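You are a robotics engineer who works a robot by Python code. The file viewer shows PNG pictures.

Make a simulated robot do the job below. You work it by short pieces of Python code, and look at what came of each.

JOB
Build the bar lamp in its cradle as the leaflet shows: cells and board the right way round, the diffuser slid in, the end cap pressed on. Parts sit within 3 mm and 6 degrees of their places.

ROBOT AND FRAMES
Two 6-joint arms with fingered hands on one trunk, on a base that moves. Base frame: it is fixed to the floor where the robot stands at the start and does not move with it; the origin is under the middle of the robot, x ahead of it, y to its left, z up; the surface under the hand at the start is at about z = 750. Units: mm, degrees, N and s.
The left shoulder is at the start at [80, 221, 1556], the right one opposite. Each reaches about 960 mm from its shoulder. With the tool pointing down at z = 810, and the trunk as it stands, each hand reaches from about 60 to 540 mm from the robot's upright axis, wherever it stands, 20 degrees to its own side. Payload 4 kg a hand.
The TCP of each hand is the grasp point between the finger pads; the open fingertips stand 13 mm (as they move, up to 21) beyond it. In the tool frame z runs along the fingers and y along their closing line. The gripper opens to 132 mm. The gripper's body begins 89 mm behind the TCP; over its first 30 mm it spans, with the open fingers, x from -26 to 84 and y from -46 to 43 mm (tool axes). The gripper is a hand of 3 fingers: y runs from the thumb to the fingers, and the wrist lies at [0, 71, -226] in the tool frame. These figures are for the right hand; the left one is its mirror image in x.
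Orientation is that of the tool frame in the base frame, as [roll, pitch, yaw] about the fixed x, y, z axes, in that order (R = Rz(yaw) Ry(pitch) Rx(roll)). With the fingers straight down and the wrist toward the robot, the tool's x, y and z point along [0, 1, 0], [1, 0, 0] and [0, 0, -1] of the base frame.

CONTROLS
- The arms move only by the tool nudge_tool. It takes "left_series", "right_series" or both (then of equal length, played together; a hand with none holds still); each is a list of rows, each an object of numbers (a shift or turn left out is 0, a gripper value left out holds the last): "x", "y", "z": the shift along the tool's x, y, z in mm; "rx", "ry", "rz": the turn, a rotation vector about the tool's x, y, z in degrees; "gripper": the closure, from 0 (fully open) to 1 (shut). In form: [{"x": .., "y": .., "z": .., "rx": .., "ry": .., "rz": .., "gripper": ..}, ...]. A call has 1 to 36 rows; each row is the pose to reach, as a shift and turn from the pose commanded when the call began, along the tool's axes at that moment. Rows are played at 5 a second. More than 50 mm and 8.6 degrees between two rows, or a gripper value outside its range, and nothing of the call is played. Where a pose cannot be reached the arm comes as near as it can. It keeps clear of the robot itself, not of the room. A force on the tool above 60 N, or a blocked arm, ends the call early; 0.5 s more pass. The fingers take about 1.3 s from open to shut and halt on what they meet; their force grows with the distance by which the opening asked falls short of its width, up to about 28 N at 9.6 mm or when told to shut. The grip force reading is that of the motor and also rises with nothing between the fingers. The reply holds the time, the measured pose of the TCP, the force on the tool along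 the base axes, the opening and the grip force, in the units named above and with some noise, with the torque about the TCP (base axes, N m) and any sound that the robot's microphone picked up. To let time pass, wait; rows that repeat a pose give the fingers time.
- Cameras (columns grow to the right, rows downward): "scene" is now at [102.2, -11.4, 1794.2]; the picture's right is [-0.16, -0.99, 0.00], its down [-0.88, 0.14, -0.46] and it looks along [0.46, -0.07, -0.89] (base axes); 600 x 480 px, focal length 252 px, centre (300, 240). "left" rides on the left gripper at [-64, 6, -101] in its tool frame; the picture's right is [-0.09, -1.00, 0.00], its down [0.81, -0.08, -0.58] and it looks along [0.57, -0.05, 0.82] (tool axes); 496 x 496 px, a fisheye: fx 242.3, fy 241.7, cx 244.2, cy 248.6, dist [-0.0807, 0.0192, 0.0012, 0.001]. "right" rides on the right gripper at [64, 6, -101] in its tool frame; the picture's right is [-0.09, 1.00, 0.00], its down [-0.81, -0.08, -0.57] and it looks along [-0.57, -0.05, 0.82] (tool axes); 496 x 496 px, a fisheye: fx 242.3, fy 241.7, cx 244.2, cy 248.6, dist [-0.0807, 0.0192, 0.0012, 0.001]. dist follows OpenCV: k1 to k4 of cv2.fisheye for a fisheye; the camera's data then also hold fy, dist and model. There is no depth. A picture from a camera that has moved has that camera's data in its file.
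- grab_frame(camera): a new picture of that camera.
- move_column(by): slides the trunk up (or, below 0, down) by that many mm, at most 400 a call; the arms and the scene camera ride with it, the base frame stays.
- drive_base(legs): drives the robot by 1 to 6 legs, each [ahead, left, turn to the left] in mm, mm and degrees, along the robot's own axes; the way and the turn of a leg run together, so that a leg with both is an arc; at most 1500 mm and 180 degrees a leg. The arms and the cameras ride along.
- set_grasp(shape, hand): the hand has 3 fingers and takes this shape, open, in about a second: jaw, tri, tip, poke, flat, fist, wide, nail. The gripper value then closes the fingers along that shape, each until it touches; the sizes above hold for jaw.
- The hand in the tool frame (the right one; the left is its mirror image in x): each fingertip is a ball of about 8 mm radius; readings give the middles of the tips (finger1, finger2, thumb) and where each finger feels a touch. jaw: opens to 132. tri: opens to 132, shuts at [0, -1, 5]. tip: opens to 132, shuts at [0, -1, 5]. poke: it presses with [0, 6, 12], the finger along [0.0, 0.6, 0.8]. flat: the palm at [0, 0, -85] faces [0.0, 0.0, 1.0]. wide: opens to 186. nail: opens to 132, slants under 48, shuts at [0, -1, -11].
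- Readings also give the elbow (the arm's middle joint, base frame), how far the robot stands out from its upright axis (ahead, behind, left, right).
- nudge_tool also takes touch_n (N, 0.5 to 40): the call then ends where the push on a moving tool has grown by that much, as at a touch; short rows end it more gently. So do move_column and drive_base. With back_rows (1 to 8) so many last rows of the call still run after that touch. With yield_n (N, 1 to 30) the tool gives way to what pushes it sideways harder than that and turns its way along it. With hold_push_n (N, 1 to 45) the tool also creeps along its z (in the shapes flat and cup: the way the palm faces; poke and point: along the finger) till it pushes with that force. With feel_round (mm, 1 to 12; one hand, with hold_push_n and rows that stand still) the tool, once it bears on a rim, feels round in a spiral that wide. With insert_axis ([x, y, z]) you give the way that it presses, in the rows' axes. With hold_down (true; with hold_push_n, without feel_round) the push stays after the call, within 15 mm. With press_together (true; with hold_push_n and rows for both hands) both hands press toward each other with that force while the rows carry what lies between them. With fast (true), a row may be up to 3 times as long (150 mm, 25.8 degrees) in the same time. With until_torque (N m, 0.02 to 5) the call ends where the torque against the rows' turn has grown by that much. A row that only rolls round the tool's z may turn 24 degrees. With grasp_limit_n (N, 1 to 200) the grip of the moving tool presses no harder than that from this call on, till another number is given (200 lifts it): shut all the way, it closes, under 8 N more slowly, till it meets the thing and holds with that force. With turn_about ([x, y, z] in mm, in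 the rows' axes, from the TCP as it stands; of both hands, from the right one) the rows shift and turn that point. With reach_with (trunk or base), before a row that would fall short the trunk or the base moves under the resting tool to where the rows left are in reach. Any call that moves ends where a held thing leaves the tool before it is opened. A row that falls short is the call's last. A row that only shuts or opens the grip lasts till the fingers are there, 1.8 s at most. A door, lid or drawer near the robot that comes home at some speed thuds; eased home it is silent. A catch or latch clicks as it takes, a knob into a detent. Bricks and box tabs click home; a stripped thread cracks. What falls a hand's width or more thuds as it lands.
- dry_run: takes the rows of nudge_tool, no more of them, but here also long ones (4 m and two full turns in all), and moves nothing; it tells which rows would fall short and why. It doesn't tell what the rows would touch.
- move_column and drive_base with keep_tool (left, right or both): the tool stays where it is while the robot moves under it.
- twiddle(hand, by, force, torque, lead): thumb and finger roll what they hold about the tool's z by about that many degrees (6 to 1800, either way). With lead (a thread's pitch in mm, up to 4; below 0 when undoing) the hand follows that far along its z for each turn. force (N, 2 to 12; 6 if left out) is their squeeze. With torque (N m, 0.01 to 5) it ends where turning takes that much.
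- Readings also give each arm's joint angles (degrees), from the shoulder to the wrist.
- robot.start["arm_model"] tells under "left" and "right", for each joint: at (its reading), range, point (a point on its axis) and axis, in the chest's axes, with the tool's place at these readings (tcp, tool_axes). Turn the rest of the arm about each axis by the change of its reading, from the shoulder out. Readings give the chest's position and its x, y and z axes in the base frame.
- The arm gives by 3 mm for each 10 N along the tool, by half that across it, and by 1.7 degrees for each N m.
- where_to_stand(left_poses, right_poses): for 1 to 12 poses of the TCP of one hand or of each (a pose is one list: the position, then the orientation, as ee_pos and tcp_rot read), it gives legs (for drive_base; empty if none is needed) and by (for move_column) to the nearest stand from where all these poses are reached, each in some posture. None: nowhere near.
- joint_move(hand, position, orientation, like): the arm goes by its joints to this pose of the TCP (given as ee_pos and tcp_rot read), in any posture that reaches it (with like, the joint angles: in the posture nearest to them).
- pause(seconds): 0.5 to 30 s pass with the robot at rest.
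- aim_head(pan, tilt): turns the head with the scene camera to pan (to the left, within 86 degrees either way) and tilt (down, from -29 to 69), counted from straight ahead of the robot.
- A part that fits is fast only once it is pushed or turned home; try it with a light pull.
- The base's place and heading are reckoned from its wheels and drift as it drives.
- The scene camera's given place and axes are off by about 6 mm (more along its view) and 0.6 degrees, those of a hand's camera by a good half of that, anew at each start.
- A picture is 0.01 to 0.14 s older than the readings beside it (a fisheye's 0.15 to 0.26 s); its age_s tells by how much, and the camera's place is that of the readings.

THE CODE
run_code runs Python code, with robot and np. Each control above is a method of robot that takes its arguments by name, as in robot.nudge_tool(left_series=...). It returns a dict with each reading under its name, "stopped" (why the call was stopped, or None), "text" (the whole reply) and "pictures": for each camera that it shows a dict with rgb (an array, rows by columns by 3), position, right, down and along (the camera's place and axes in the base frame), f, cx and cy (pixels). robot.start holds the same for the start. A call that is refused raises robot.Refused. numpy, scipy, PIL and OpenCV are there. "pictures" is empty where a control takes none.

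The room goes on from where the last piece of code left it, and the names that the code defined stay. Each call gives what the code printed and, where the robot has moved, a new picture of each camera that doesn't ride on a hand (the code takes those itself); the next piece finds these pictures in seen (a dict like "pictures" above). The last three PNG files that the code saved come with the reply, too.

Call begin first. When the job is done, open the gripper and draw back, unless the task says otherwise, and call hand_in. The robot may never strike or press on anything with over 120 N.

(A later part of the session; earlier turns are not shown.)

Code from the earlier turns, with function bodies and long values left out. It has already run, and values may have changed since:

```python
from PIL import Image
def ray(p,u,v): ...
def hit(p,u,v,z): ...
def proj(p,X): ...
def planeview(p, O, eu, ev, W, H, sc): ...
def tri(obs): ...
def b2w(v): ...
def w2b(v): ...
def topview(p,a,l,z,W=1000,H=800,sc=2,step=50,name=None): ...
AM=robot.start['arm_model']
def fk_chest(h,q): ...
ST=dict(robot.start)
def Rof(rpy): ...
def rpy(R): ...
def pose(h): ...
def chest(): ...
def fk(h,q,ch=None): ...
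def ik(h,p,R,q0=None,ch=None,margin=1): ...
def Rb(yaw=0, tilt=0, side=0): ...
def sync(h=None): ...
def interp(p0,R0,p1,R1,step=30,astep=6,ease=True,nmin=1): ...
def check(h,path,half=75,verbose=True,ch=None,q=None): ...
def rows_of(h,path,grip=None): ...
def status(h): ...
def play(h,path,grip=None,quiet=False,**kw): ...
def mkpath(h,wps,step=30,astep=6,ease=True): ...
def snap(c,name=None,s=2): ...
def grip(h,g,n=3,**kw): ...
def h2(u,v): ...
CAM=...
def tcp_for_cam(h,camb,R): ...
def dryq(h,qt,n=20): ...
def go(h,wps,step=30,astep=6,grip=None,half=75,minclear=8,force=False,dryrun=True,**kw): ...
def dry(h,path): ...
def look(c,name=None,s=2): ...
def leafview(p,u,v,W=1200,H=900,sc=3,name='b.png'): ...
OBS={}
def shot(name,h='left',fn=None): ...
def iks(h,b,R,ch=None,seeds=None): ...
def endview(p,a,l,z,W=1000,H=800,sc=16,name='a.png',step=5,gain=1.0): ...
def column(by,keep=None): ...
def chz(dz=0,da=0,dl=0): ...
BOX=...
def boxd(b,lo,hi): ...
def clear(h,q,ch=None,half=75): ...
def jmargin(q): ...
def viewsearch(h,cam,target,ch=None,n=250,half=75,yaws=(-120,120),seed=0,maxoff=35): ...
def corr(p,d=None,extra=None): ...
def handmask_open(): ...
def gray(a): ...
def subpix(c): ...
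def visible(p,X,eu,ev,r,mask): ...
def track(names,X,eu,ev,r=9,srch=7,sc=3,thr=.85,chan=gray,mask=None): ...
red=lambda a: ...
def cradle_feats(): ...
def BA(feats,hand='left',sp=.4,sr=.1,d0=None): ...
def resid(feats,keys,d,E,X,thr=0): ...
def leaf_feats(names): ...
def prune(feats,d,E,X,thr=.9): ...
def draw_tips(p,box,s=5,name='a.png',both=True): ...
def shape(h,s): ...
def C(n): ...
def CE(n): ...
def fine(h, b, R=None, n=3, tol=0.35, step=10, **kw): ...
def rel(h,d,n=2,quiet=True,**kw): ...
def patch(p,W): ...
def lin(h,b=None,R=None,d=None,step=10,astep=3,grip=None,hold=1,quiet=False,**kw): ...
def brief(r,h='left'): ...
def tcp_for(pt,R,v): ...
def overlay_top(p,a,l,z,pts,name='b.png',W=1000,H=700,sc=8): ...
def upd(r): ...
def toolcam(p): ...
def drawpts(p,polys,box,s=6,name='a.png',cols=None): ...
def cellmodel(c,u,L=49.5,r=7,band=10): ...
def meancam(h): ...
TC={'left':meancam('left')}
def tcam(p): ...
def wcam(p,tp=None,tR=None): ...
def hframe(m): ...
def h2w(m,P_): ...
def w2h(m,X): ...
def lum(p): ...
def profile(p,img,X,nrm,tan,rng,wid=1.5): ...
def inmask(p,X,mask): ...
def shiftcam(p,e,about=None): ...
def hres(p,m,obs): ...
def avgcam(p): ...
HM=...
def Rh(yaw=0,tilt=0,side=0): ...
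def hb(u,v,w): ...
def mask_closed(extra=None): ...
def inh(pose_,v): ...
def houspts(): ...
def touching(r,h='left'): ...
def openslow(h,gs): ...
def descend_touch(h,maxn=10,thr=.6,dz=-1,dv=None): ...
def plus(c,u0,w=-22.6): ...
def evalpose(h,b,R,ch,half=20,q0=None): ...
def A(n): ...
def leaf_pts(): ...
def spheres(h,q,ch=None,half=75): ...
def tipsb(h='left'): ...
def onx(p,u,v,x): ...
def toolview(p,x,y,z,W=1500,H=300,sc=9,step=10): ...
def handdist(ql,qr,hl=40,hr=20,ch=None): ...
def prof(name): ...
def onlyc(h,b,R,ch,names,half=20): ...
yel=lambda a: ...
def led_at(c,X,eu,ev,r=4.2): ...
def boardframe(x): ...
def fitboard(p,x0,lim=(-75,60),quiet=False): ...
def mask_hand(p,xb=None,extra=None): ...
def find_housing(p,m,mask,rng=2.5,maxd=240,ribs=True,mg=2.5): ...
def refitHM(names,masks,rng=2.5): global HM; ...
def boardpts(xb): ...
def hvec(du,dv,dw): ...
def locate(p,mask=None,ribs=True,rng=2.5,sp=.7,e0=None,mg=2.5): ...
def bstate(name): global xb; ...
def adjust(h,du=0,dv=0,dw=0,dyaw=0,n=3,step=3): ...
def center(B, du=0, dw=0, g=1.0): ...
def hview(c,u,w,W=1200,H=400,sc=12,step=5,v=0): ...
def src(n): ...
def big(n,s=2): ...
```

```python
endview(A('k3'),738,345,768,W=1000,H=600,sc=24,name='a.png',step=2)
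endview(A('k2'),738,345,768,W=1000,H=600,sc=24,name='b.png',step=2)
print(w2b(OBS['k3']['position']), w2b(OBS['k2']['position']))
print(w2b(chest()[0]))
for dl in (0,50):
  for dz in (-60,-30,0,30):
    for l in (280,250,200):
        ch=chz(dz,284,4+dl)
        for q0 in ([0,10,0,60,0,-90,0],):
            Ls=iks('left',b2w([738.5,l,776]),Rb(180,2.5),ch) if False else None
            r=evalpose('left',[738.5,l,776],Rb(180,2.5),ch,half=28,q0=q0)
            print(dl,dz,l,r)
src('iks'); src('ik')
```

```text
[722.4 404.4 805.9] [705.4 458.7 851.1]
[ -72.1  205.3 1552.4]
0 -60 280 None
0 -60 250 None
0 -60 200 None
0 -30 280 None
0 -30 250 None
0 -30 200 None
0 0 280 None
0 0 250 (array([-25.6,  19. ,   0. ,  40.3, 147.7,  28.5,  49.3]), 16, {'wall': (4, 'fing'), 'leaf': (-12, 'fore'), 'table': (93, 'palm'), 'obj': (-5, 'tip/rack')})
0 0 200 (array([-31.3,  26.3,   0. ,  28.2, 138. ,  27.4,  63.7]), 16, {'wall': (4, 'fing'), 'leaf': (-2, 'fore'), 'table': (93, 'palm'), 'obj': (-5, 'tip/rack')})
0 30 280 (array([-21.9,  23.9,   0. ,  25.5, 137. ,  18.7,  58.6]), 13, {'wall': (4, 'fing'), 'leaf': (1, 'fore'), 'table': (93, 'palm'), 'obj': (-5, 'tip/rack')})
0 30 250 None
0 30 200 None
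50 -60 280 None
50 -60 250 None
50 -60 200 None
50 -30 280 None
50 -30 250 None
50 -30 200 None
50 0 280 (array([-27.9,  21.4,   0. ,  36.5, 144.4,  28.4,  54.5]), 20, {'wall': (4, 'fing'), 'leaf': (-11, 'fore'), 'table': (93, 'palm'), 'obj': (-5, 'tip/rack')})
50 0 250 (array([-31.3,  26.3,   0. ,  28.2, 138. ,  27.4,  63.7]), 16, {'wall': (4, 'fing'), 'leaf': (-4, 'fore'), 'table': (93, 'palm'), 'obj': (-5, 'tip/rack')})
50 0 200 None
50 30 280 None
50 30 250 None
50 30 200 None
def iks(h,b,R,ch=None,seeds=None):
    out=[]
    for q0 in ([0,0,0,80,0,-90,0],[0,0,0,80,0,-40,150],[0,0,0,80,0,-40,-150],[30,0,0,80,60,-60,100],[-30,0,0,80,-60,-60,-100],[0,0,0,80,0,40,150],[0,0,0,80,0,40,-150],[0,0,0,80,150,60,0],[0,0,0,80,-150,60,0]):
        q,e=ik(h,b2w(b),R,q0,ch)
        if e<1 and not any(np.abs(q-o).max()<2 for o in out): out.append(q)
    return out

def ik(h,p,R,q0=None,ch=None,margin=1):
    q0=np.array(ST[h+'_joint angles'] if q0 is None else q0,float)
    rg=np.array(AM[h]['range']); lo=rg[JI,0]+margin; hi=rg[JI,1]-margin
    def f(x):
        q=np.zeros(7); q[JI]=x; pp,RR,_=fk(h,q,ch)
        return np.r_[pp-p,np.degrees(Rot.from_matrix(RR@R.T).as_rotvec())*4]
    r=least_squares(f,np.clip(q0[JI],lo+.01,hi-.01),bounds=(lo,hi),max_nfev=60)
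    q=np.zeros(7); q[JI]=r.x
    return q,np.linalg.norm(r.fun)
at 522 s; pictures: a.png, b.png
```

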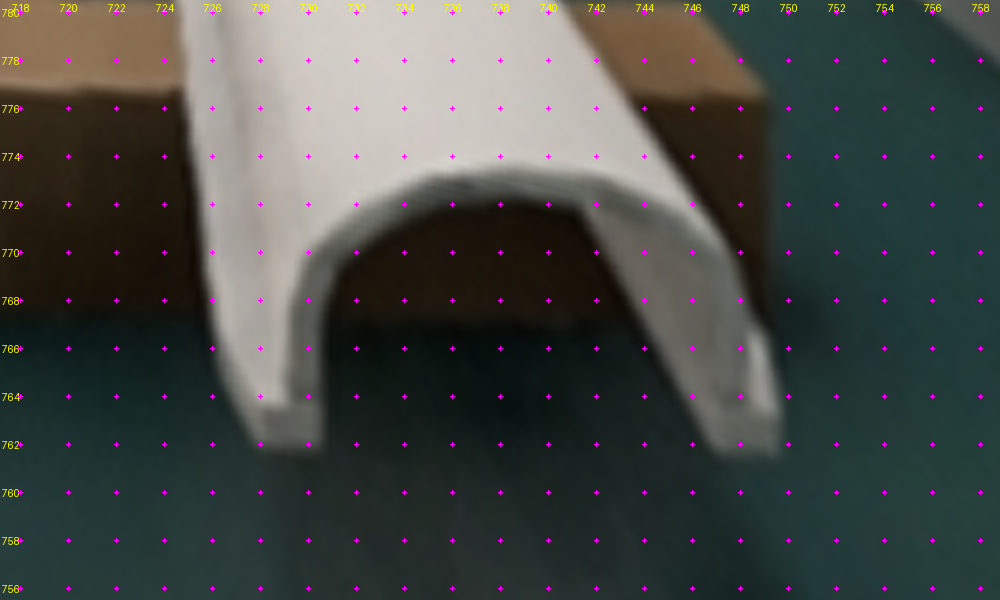

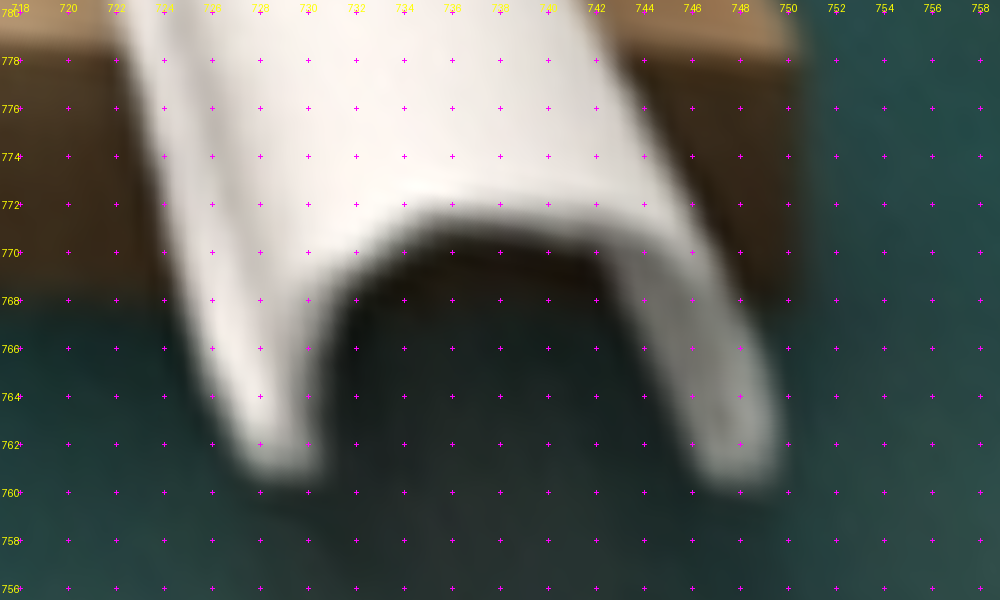

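```python
print(np.array(AM['left']['range']), ST['trunk travel left (down, up)'], ST['stands out'])
IGN=['rack','diff','board']; BOX.pop('board',None)
for t in (2.5,5,7,9):
  for da,dl in ((284,4),(310,4),(310,50),(310,-40)):
    for dz in (0,15,30):
        ch=chz(dz,da,dl)
        r=evalpose('left',[738.5,282,775],Rb(180,t),ch,half=24,q0=[-22,24,0,25,137,18,58])
        if r: print(t,da,dl,dz,r[0],r[1],{k:v for k,v in r[2].items() if k in('wall','leaf')})
```

```text
[[-107.  107.]
 [ -66.  124.]
 [   0.    0.]
 [   2.  147.]
 [-164.  164.]
 [-115.  115.]
 [-172.  172.]] [-806.0, 34.0] [488.0, 290.0, 313.0, 550.0]
2.5 284 4 0 [-21.6  16.2   0.   44.5 152.5  27.9  41.6] 11 {'wall': (5, 'fing'), 'leaf': (-17, 'fore')}
2.5 284 4 15 [-21.6  19.1   0.   36.8 147.5  23.7  47.1] 16 {'wall': (5, 'fing'), 'leaf': (-10, 'fore')}
2.5 284 4 30 [-21.6  24.    0.   24.9 136.4  18.3  59. ] 13 {'wall': (5, 'fing'), 'leaf': (0, 'fore')}
2.5 310 4 0 [-23.   11.    0.   51.9 153.1  30.5  41.6] 11 {'wall': (5, 'fing'), 'leaf': (-20, 'fore')}
2.5 310 4 15 [-23.   13.2   0.   45.8 149.7  27.   45.5] 14 {'wall': (5, 'fing'), 'leaf': (-14, 'fore')}
2.5 310 4 30 [-23.   16.2   0.   38.1 144.1  23.   51.6] 18 {'wall': (5, 'fing'), 'leaf': (-7, 'fore')}
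2.5 310 50 0 [-28.8  15.1   0.   46.1 146.9  31.6  52. ] 17 {'wall': (5, 'fing'), 'leaf': (-16, 'fore')}
2.5 310 50 15 [-28.8  17.9   0.   38.8 142.3  27.8  57.4] 22 {'wall': (5, 'fing'), 'leaf': (-10, 'fore')}
2.5 310 50 30 [-28.8  22.1   0.   28.4 133.6  23.2  66.9] 16 {'wall': (5, 'fing'), 'leaf': (0, 'fore')}
2.5 310 -40 0 [-16.8   8.3   0.   55.7 159.8  29.2  30.7] 4 {'wall': (5, 'fing'), 'leaf': (-22, 'fore')}
2.5 310 -40 15 [-16.8  10.2   0.   50.  157.2  25.7  33.6] 7 {'wall': (5, 'fing'), 'leaf': (-16, 'fore')}
2.5 310 -40 30 [-16.8  12.7   0.   43.3 153.2  21.9  38. ] 11 {'wall': (5, 'fing'), 'leaf': (-10, 'fore')}
5 284 4 0 [-21.2  18.    0.   42.2 155.9  29.2  38.3] 8 {'wall': (4, 'fing'), 'leaf': (-10, 'fore')}
5 284 4 15 [-21.2  21.3   0.   33.8 151.4  24.6  43.3] 13 {'wall': (4, 'fing'), 'leaf': (-2, 'fore')}
5 284 4 30 [-21.2  28.2   0.   17.8 137.5  17.1  58.2] 6 {'wall': (4, 'fing'), 'leaf': (12, 'fore')}
5 310 4 0 [-22.4  12.6   0.   50.2 156.6  32.1  38.2] 7 {'wall': (4, 'fing'), 'leaf': (-13, 'fore')}
5 310 4 15 [-22.4  14.9   0.   43.8 153.6  28.3  41.7] 10 {'wall': (4, 'fing'), 'leaf': (-7, 'fore')}
5 310 4 30 [-22.4  18.1   0.   35.7 148.7  24.   47.1] 15 {'wall': (4, 'fing'), 'leaf': (0, 'fore')}
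5 310 50 0 [-28.2  16.8   0.   44.1 150.7  32.6  48.4] 13 {'wall': (4, 'fing'), 'leaf': (-9, 'fore')}
5 310 50 15 [-28.2  19.7   0.   36.3 146.5  28.5  53.3] 18 {'wall': (4, 'fing'), 'leaf': (-2, 'fore')}
5 310 50 30 [-28.2  24.8   0.   24.2 137.3  22.9  63.4] 12 {'wall': (4, 'fing'), 'leaf': (9, 'fore')}
5 310 -40 0 [-16.4   9.8   0.   54.1 162.7  31.2  27.9] 1 {'wall': (4, 'fing'), 'leaf': (-16, 'fore')}
5 310 -40 15 [-16.4  11.8   0.   48.3 160.5  27.6  30.4] 3 {'wall': (4, 'fing'), 'leaf': (-10, 'fore')}
5 310 -40 30 [-16.4  14.5   0.   41.3 157.2  23.5  34. ] 7 {'wall': (4, 'fing'), 'leaf': (-4, 'fore')}
7 284 4 0 [-20.8  19.6   0.   40.  158.3  30.2  36. ] 6 {'wall': (3, 'fing'), 'leaf': (-3, 'fore')}
7 284 4 15 [-20.8  23.3   0.   30.7 154.   25.   40.9] 10 {'wall': (3, 'fing'), 'leaf': (6, 'fore')}
7 310 4 0 [-22.   13.9   0.   48.6 159.   33.3  35.9] 5 {'wall': (3, 'fing'), 'leaf': (-6, 'fore')}
7 310 4 15 [-22.   16.4   0.   41.9 156.3  29.3  39. ] 8 {'wall': (3, 'fing'), 'leaf': (0, 'fore')}
7 310 4 30 [-22.   19.8   0.   33.2 151.8  24.6  44.1] 12 {'wall': (3, 'fing'), 'leaf': (8, 'fore')}
7 310 50 0 [-27.7  18.2   0.   42.2 153.5  33.4  45.8] 11 {'wall': (3, 'fing'), 'leaf': (-2, 'fore')}
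7 310 50 15 [-27.7  21.5   0.   33.8 149.4  28.8  50.6] 15 {'wall': (3, 'fing'), 'leaf': (6, 'fore')}
7 310 50 30 [-27.7  28.2   0.   18.1 138.   21.6  63.1] 6 {'wall': (3, 'fing'), 'leaf': (19, 'fore')}
7 310 -40 15 [-16.1  13.2   0.   46.6 162.8  29.   28.2] 1 {'wall': (3, 'fing'), 'leaf': (-4, 'fore')}
7 310 -40 30 [-16.1  16.    0.   39.3 159.9  24.7  31.4] 4 {'wall': (3, 'fing'), 'leaf': (3, 'fore')}
9 284 4 0 [-20.4  21.4   0.   37.4 160.4  30.9  34.1] 4 {'wall': (2, 'fing'), 'leaf': (5, 'fore')}
9 284 4 15 [-20.4  25.8   0.   26.6 155.9  25.   39.1] 8 {'wall': (2, 'fing'), 'leaf': (15, 'fore')}
9 310 4 0 [-21.6  15.4   0.   46.8 161.2  34.4  33.8] 3 {'wall': (2, 'fing'), 'leaf': (0, 'fore')}
9 310 4 15 [-21.6  18.    0.   39.7 158.8  30.2  36.7] 5 {'wall': (2, 'fing'), 'leaf': (7, 'fore')}
9 310 4 30 [-21.6  21.9   0.   30.  154.3  24.9  41.7] 10 {'wall': (2, 'fing'), 'leaf': (16, 'fore')}
9 310 50 0 [-27.2  19.8   0.   40.  155.9  34.   43.5] 8 {'wall': (2, 'fing'), 'leaf': (5, 'fore')}
9 310 50 15 [-27.2  23.5   0.   30.7 151.9  29.   48.2] 12 {'wall': (2, 'fing'), 'leaf': (14, 'fore')}
9 310 -40 30 [-15.8  17.8   0.   36.8 162.1  25.7  29.3] 2 {'wall': (2, 'fing'), 'leaf': (10, 'fore')}
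at 522 s; pictures: none, as the robot has not moved
```

```python
IGN=[]
HM_back=dict(HM)
go('left',[([295,300,850],Rb(0,8)),([400,530,862],Rb(0,12))],grip=0.7,half=45,minclear=5)
status('right'); print(ST['robot x, y, heading'], w2b(chest()[0]))
ch=chz(0,280,0)
for h in('left','right'): print(h,clear(h,np.array(ST[h+'_joint angles']),ch,25))
for da in (70,140,210): print([ {k:v[0] for k,v in clear(h,np.array(ST[h+'_joint angles']),chz(0,da,0),25).items()} for h in('left','right')])
```

```text
left ikerr 0.0 dq 9 q [  12.9   10.     0.    70.5   -6.7 -107.9  -14.1] {'wall': (338, 'wrist'), 'leaf': (105, 'tip'), 'table': (166, 'palm'), 'obj': (37, 'tip/blk2')}
left at [397.1 531.1 862.6] err [-2.9  1.1  0.6] [ 0.   0.2 -0.3] F [ 0.7 -0.6 -0.5] open 40.2 gf 0.0 q [  13.1    8.8    0.    72.6   -6.9 -108.6  -14.8] stop None
right at [ 213.  -296.7 1002.6] err [-3.6  1.2  0.6] [-0.1 -0.3  0.1] F [ 0.7 -0.4 -0.5] open 38.9 gf 0.1 q [  57.3  -14.3    0.   119.1   -1.4 -111.4  -11.9] stop None
[65.3, 208.3, -36.1] [ -71.6  207.  1552.7]
left {'wall': (64, 'wrist'), 'leaf': (125, 'cam'), 'table': (179, 'palm'), 'obj': (81, 'tip/tray')}
right {'wall': (280, 'fing'), 'leaf': (134, 'cam'), 'table': (302, 'palm'), 'obj': (278, 'fing/lbase')}
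[{'wall': 274, 'leaf': 142, 'table': 179, 'obj': 88}, {'wall': 490, 'leaf': 286, 'table': 302, 'obj': 331}]
[{'wall': 204, 'leaf': 112, 'table': 179, 'obj': 75}, {'wall': 420, 'leaf': 230, 'table': 302, 'obj': 304}]
[{'wall': 134, 'leaf': 106, 'table': 179, 'obj': 69}, {'wall': 350, 'leaf': 178, 'table': 302, 'obj': 283}]
at 524 s; pictures: scene
```

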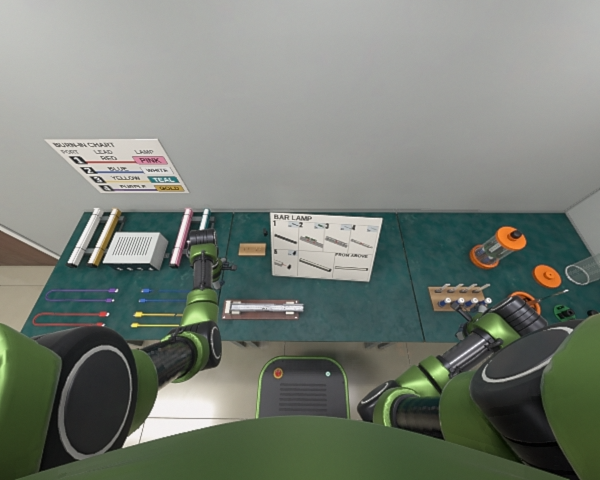

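```python
r=upd(robot.drive_base(legs=[[280,0,0]])); sync(); print(r['stopped'],ST['robot x, y, heading'],w2b(chest()[0]))
status('left'); status('right')
p=shot('d0','left','a.png')
for t in (12,14,16):
  for dz in (-45,-30,-15):
    r=evalpose('left',[738.5,205,776],Rb(0,t),chz(dz),half=24)
    print(t,dz,r)
```

```text
None [295.4, 42.3, -36.3] [ 212.1  208.5 1552.2]
left at [681.2 532.6 864.7] err [0. 0. 0.] [0. 0. 0.] F [-0.1 -0.3  0.4] open 40.2 gf 0.0 q [  13.1    8.7    0.    72.7   -6.9 -108.7  -14.7] stop None
right at [ 496.8 -293.8 1002.9] err [0. 0. 0.] [0. 0. 0.] F [-0.2 -0.2  0. ] open 38.9 gf 0.1 q [  57.4  -14.4    0.   119.2   -1.4 -111.4  -12. ] stop None
12 -45 None
12 -30 None
12 -15 None
14 -45 (array([-26.7,  35.1,   0. ,  23. ,  11.2, -82.1,  22.1]), 11, {'wall': (7, 'wrist'), 'leaf': (35, 'fore'), 'table': (90, 'palm'), 'obj': (-10, 'tip/rack')})
14 -30 None
14 -15 None
16 -45 (array([-27.2,  31.4,   0. ,  30.1,  10.5, -83.4,  23.2]), 18, {'wall': (16, 'fing'), 'leaf': (24, 'fore'), 'table': (89, 'palm'), 'obj': (-10, 'tip/rack')})
16 -30 None
16 -15 None
at 527 s; pictures: scene, a.png
```

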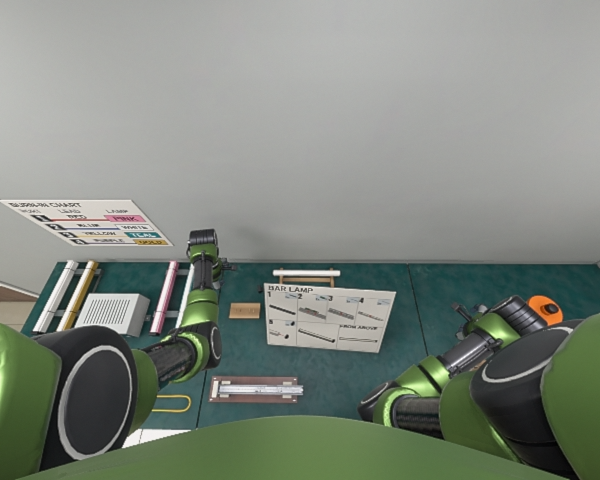

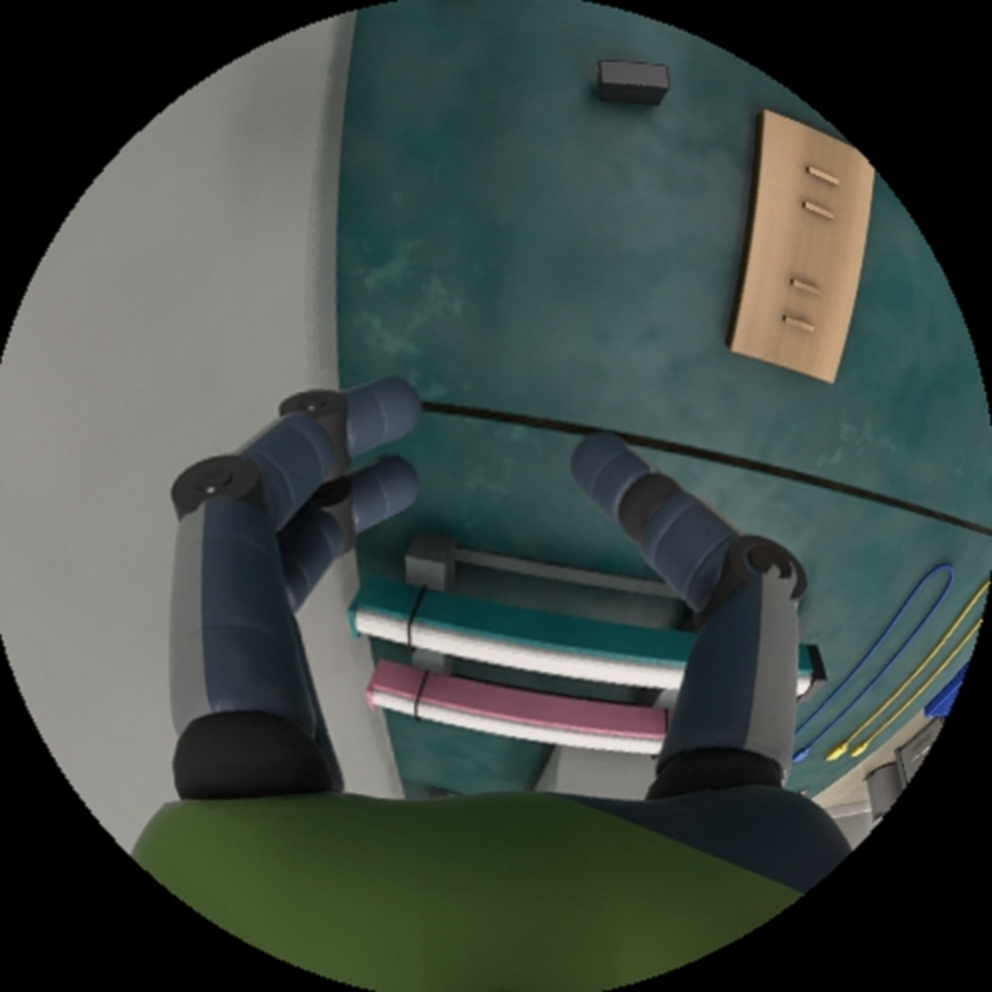

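```python
IGN=['rack','diff']
for dz in (-40,-45,-50,-60):
  for b,t in (([738.5,205,776],15),([738.5,205,800],15),([738.5,380,812],15),([710,205,780],8.5),([684,205,778],2.5),([684,280,776],2.5),([686,400,800],4)):
    r=evalpose('left',b,Rb(0,t),chz(dz),half=24)
    print(dz,b,t,r and (r[0],r[1],r[2]['wall'],r[2]['leaf']))
# wall position from the picture
topview(A('d0'),740,480,750.4,W=900,H=700,sc=4,step=20,name='a.png')
```

```text
-40 [738.5, 205, 776] 15 (array([-27. ,  35.2,   0. ,  21.9,  11. , -80.1,  22.1]), 10, (12, 'wrist'), (37, 'fore'))
-40 [738.5, 205, 800] 15 (array([-26.9,  28.6,   0. ,  38.6,  10.8, -90.1,  24. ]), 25, (12, 'wrist'), (32, 'fore'))
-40 [738.5, 380, 812] 15 (array([  -7.2,   16. ,    0. ,   60.6,    2.8, -101.6,    6.4]), 13, (12, 'wrist'), (47, 'fore'))
-40 [710, 205, 780] 8.5 (array([-27. ,  33.6,   0. ,  25.3,  13.4, -87.8,  22.3]), 13, (13, 'wrist'), (33, 'fore'))
-40 [684, 205, 778] 2.5 (array([-27.1,  36.6,   0. ,  17.8,  15.7, -89.1,  21.2]), 6, (15, 'wrist'), (38, 'fore'))
-40 [684, 280, 776] 2.5 (array([-19.1,  24.8,   0. ,  38.8,  11.2, -99.7,  16.7]), 15, (15, 'wrist'), (9, 'fore'))
-40 [686, 400, 800] 4 (array([  -4.8,   15.5,    0. ,   58. ,    2.5, -109.6,    4.1]), 5, (19, 'wrist'), (51, 'fore'))
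-45 [738.5, 205, 776] 15 (array([-27. ,  33. ,   0. ,  27. ,  10.9, -83. ,  22.7]), 15, (12, 'wrist'), (29, 'fore'))
-45 [738.5, 205, 800] 15 (array([-26.9,  27.8,   0. ,  40.9,  10.8, -91.5,  24.3]), 23, (12, 'wrist'), (28, 'fore'))
-45 [738.5, 380, 812] 15 (array([  -7.2,   15.7,    0. ,   61.9,    2.8, -102.6,    6.4]), 12, (12, 'wrist'), (45, 'fore'))
-45 [710, 205, 780] 8.5 (array([-27. ,  31.9,   0. ,  29.4,  13.4, -90.2,  22.9]), 17, (13, 'wrist'), (26, 'fore'))
-45 [684, 205, 778] 2.5 (array([-27.1,  33.6,   0. ,  24.8,  15.8, -92.9,  22.3]), 13, (15, 'wrist'), (27, 'fore'))
-45 [684, 280, 776] 2.5 (array([ -19.1,   24. ,    0. ,   41.2,   11.3, -101.2,   17. ]), 14, (15, 'wrist'), (5, 'fore'))
-45 [686, 400, 800] 4 (array([  -4.8,   15.1,    0. ,   59.4,    2.5, -110.6,    4.1]), 4, (19, 'wrist'), (50, 'fore'))
-50 [738.5, 205, 776] 15 (array([-27. ,  31.5,   0. ,  30.8,  10.8, -85.2,  23.1]), 19, (12, 'wrist'), (22, 'fore'))
-50 [738.5, 205, 800] 15 (array([-26.9,  27.1,   0. ,  43. ,  10.8, -92.9,  24.6]), 22, (12, 'wrist'), (24, 'fore'))
-50 [738.5, 380, 812] 15 (array([  -7.2,   15.4,    0. ,   63.2,    2.8, -103.6,    6.5]), 11, (12, 'wrist'), (44, 'fore'))
-50 [710, 205, 780] 8.5 (array([-27. ,  30.5,   0. ,  32.8,  13.4, -92.2,  23.4]), 21, (13, 'wrist'), (21, 'fore'))
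-50 [684, 205, 778] 2.5 (array([-27.1,  31.8,   0. ,  29.1,  15.8, -95.3,  23. ]), 17, (15, 'wrist'), (20, 'fore'))
-50 [684, 280, 776] 2.5 (array([ -19.1,   23.2,    0. ,   43.4,   11.4, -102.6,   17.3]), 12, (15, 'wrist'), (2, 'fore'))
-50 [686, 400, 800] 4 (array([  -4.8,   14.8,    0. ,   60.9,    2.5, -111.7,    4.2]), 3, (19, 'wrist'), (49, 'fore'))
-60 [738.5, 205, 776] 15 (array([-26.9,  29.3,   0. ,  36.6,  10.8, -88.8,  23.8]), 25, (12, 'wrist'), (12, 'fore'))
-60 [738.5, 205, 800] 15 (array([-26.9,  26. ,   0. ,  46.7,  10.8, -95.4,  25.1]), 20, (12, 'wrist'), (16, 'fore'))
-60 [738.5, 380, 812] 15 (array([  -7.2,   14.8,    0. ,   65.8,    2.8, -105.5,    6.6]), 9, (12, 'wrist'), (41, 'fore'))
-60 [710, 205, 780] 8.5 (array([-27. ,  28.6,   0. ,  38.2,  13.5, -95.5,  24.2]), 19, (13, 'wrist'), (11, 'fore'))
-60 [684, 205, 778] 2.5 (array([-27.1,  29.4,   0. ,  35.4,  15.9, -99.1,  24.1]), 16, (15, 'wrist'), (9, 'fore'))
-60 [684, 280, 776] 2.5 (array([ -19.1,   21.9,    0. ,   47.4,   11.5, -105.2,   17.8]), 10, (15, 'wrist'), (-5, 'fore'))
-60 [686, 400, 800] 4 (array([  -4.8,   14.1,    0. ,   63.6,    2.6, -113.7,    4.3]), 1, (19, 'wrist'), (47, 'fore'))
at 527 s; pictures: a.png
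```

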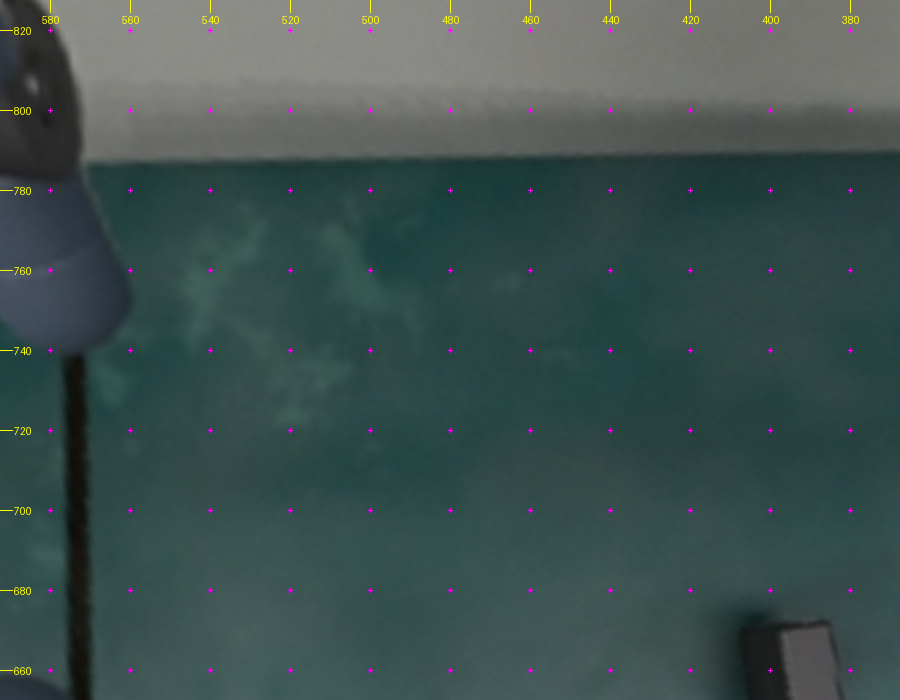

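```python
IGN=[]
column(-40)
go('left',[([725,510,826],Rb(0,16)),([733,410,815],Rb(0,16))],half=24,minclear=8)
shot('d1','left','a.png')
go('left',[([734,350,812],Rb(0,16))],half=24,minclear=5)
shot('d2','left','b.png')
print(w2b(chest()[0]))
topview(A('d1'),720,335,762.4,W=1000,H=900,sc=9,step=10,name='c.png')
```

```text
chest z 1513.9 None
left at [683.3 531.9 823.3] err [0. 0. 0.] [0. 0. 0.] F [-0.2  0.9  0.1] open 40.2 gf 0.2 q [  13.1    8.7    0.    72.7   -6.9 -108.6  -14.7] stop None
right at [ 498.3 -294.5  963.1] err [0. 0. 0.] [0. 0. 0.] F [-0.3 -0.6 -0.5] open 38.9 gf 0.0 q [  57.3  -14.3    0.   119.1   -1.4 -111.5  -12. ] stop None
left ikerr 0.0 dq 3 q [  -3.5   13.7    0.    64.3    1.1 -102.1    2.8] {'wall': (21, 'wrist'), 'leaf': (62, 'fore'), 'table': (128, 'palm'), 'obj': (36, 'fing/cap')}
left at [731.1 410.9 816. ] err [-1.9  0.9  1. ] [0.1 0.  0.2] F [0.2 0.1 0.6] open 40.2 gf 0.0 q [  -3.3   12.4    0.    66.4    1.1 -102.7    2.9] stop None
left ikerr 0.0 dq 2 q [ -10.9   15.3    0.    61.5    4.2 -100.5   10.1] {'wall': (20, 'wrist'), 'leaf': (30, 'fore'), 'table': (125, 'palm'), 'obj': (14, 'tip/diff')}
left at [731.9 350.7 811.7] err [-2.1  0.7 -0.3] [0.2 0.  0.3] F [ 0.3 -0.6 -0.1] open 40.2 gf 0.1 q [ -10.9   14.1    0.    63.6    4.2 -101.2   10.4] stop None
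[ 214.4  209.  1513.9]
at 534 s; pictures: scene, a.png, b.png, c.png
```

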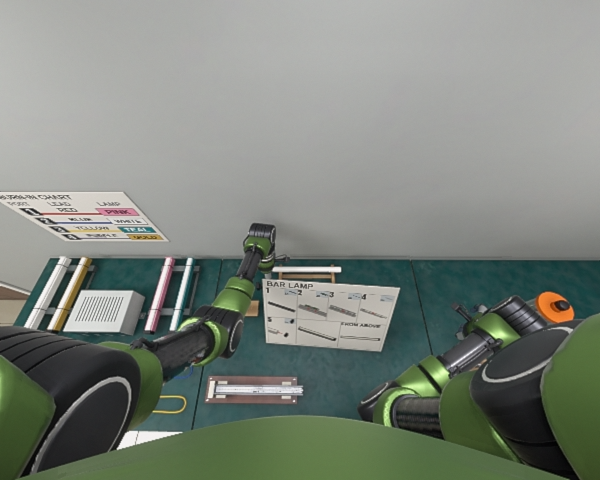

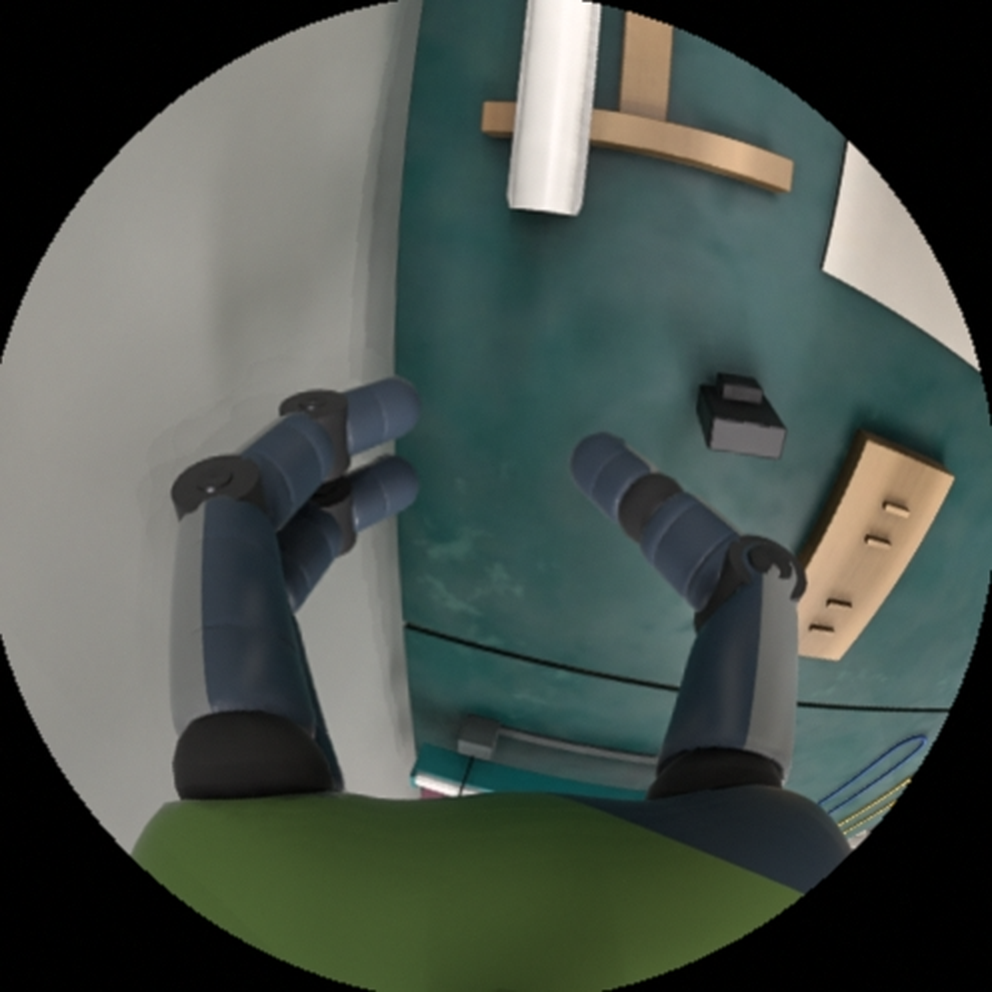

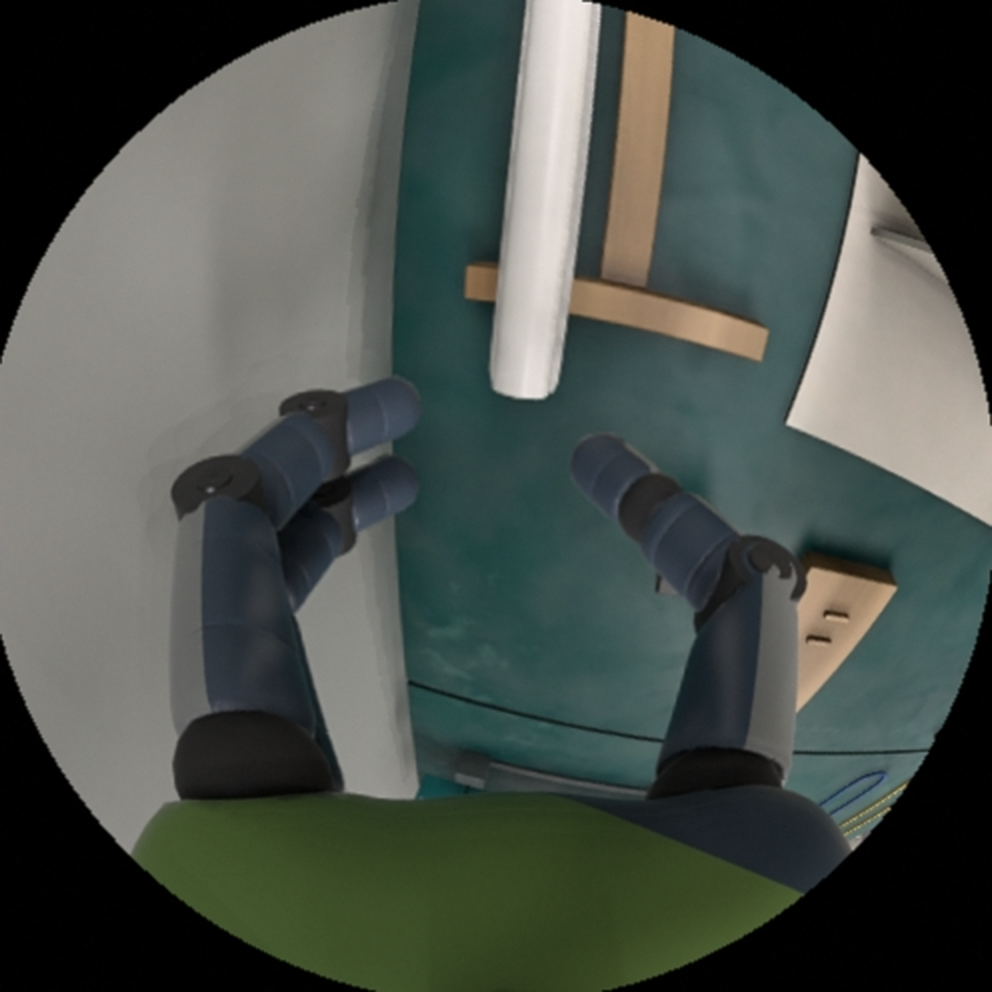

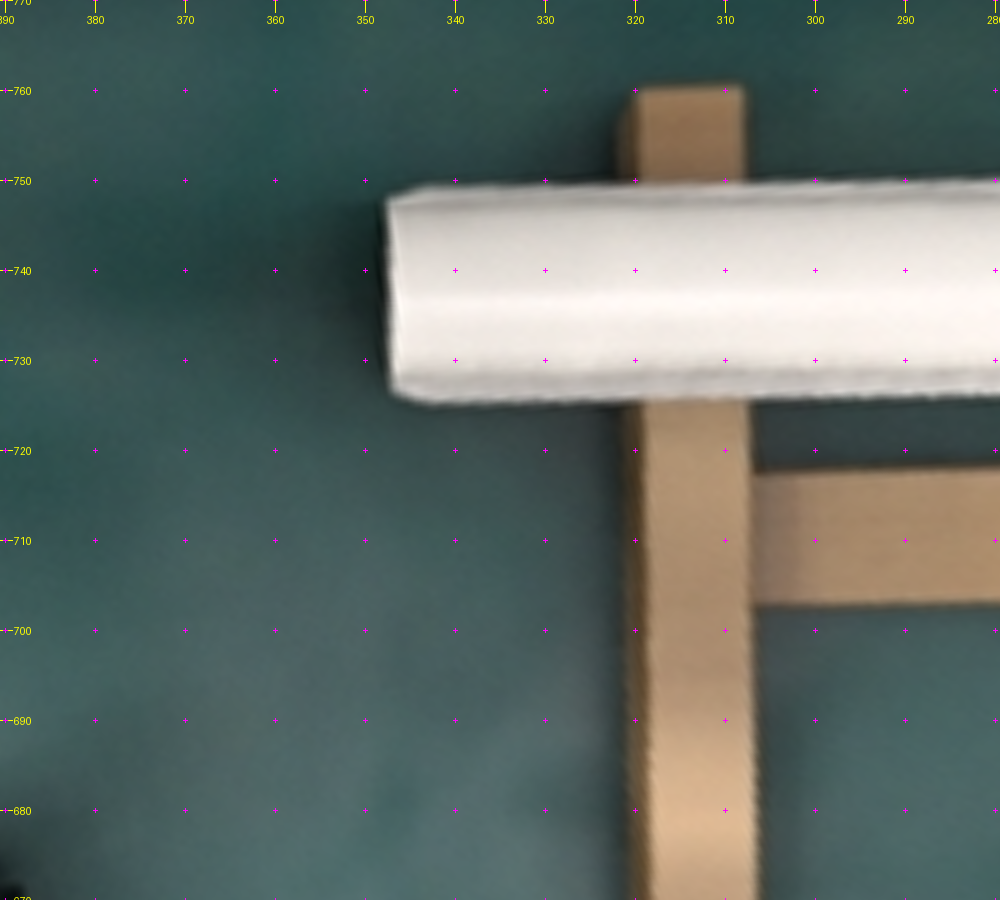

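```python
IGN=['diff','rack']
column(-6)
go('left',[([737,280,806],Rb(.9,15.5))],half=24,minclear=8)
shot('d3','left')
go('left',[([739,205,800],Rb(.9,15.5))],half=24,minclear=8)
shot('d4','left','a.png')
print(w2b(chest()[0])); brief(ST); print(tipsb())
topview(A('d4'),730,220,763.4,W=1500,H=400,sc=5,step=10,name='b.png')
```

```text
chest z 1509.7 None
left at [733.2 351.8 806.5] err [0. 0. 0.] [0. 0. 0.] F [ 0.2 -0.5 -0.5] open 40.2 gf 0.0 q [ -10.9   14.3    0.    63.     4.2 -100.8   10.3] stop None
right at [ 498.5 -293.6  956.9] err [0. 0. 0.] [0. 0. 0.] F [-0.4  0.3 -0.2] open 38.9 gf 0.0 q [  57.3  -14.4    0.   118.8   -1.4 -111.   -11.9] stop None
left ikerr 0.0 dq 3 q [-19.1  19.7   0.   54.8   8.  -97.8  18.7] {'wall': (15, 'wrist'), 'leaf': (17, 'fore'), 'table': (119, 'palm'), 'obj': (60, 'fing/lbase')}
left at [737.2 278.  804.9] err [ 0.2 -2.  -1.1] [-0.4 -0.  -0. ] F [-0.4 -0.1  0.1] open 40.2 gf 0.1 q [-19.1  18.7   0.   56.4   8.2 -98.2  18.7] stop None
left ikerr 0.0 dq 4 q [-27.   27.4   0.   41.4  11.  -90.9  25.2] {'wall': (13, 'wrist'), 'leaf': (19, 'fore'), 'table': (113, 'palm'), 'obj': (57, 'fing/lbase')}
left at [738.6 204.1 800.3] err [-0.4 -0.9  0.3] [-0.3 -0.  -0. ] F [-0.3 -1.  -0.4] open 40.2 gf 0.1 q [-27.1  25.7   0.   45.1  11.1 -92.6  25.5] stop None
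[ 215.3  206.1 1506.8]
[738.6 203.9 800.3] F [0.1 0.3 0.5] T [0.01, 0.01, 0.02] {'mean force': [0.19, 0.29, 0.0], 'opening': 40.2, 'grip_force': 0.0, 'fingertips': [[-11.6, 27.3, 5.3], [11.8, 28.0, 5.6], [-0.4, -29.0, 4.2]]} {} None
[[766.5 192.8 802.6]
 [766.9 216.2 802.3]
 [711.8 203.  788.5]]
at 539 s; pictures: scene, a.png, b.png
```

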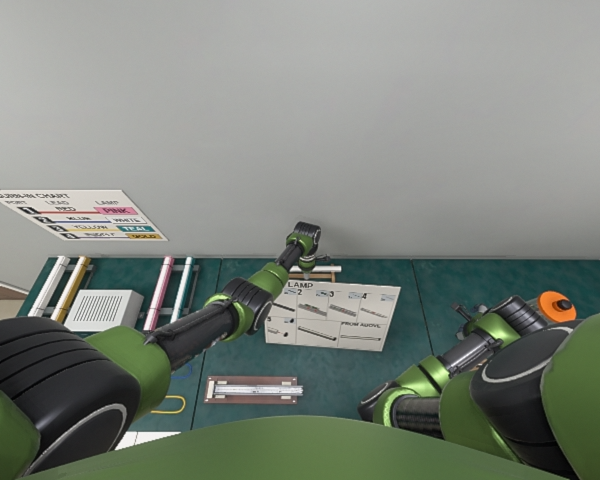

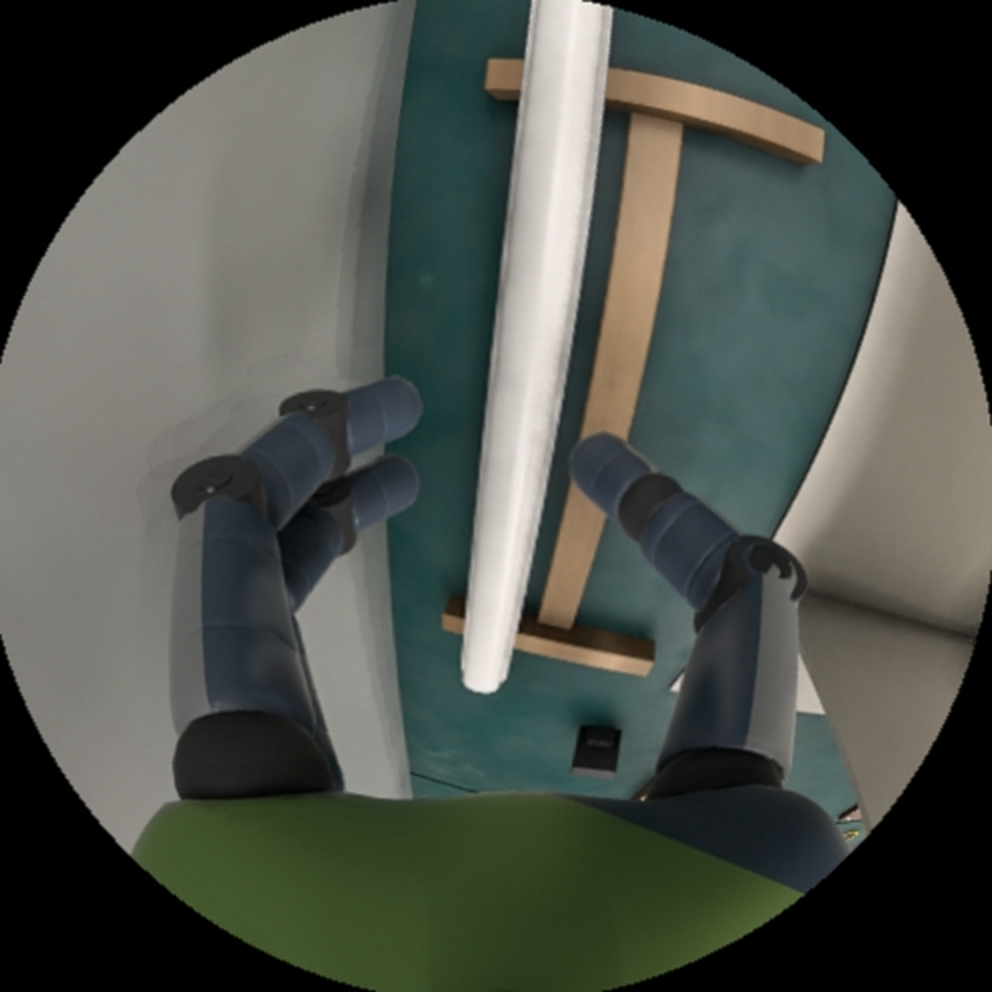

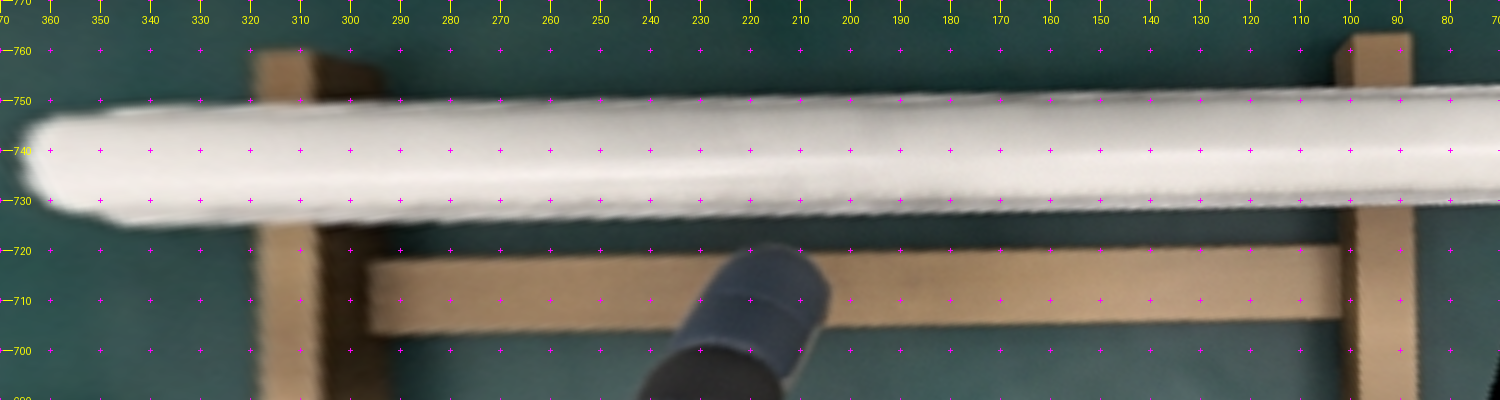

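```python
grip('left',0.815,n=4,grasp_limit_n=3,quiet=True); brief(ST)
tips=np.array(ST['left_fingertips']); th=tips[2]*[0,1,1]; print(tips)
R=Rb(.9,15.5)
b=tcp_for([717.3,204.5,768.2],R,th); print(b)
lin('left',b+[0,0,12],R,step=6); print(tipsb())
shot('d5','left','a.png')
topview(A('d5'),735,200,763.4,W=1500,H=400,sc=7,step=10,name='b.png')
```

```text
[738.6 204.  800.3] F [ 0.8 -0.2 -0.2] T [0.01, 0.01, -0.01] {'mean force': [0.03, 0.04, 0.2], 'opening': 24.9, 'grip_force': 0.2, 'fingertips': [[-11.7, 20.2, 4.6], [11.9, 19.6, 4.6], [-0.2, -20.9, 4.0]]} {"left joints allow a turn about the tool's z of": [200.0, -130.0]} None
[[-11.7  20.2   4.6]
 [ 11.9  19.6   4.6]
 [ -0.2 -20.9   4. ]]
[736.4 204.8 777.6]
left at [735.2 204.3 789.8] err [-1.1 -0.5  0.2] [-0.3 -0.  -0.2] F [0.6 0.3 0.4] open 24.9 gf 0.1 q [-27.2  26.4   0.   42.   11.2 -90.3  25.1] stop None
[[756.1 192.8 790.8]
 [755.2 216.4 790.5]
 [716.2 203.8 780.4]]
at 543 s; pictures: scene, a.png, b.png
```

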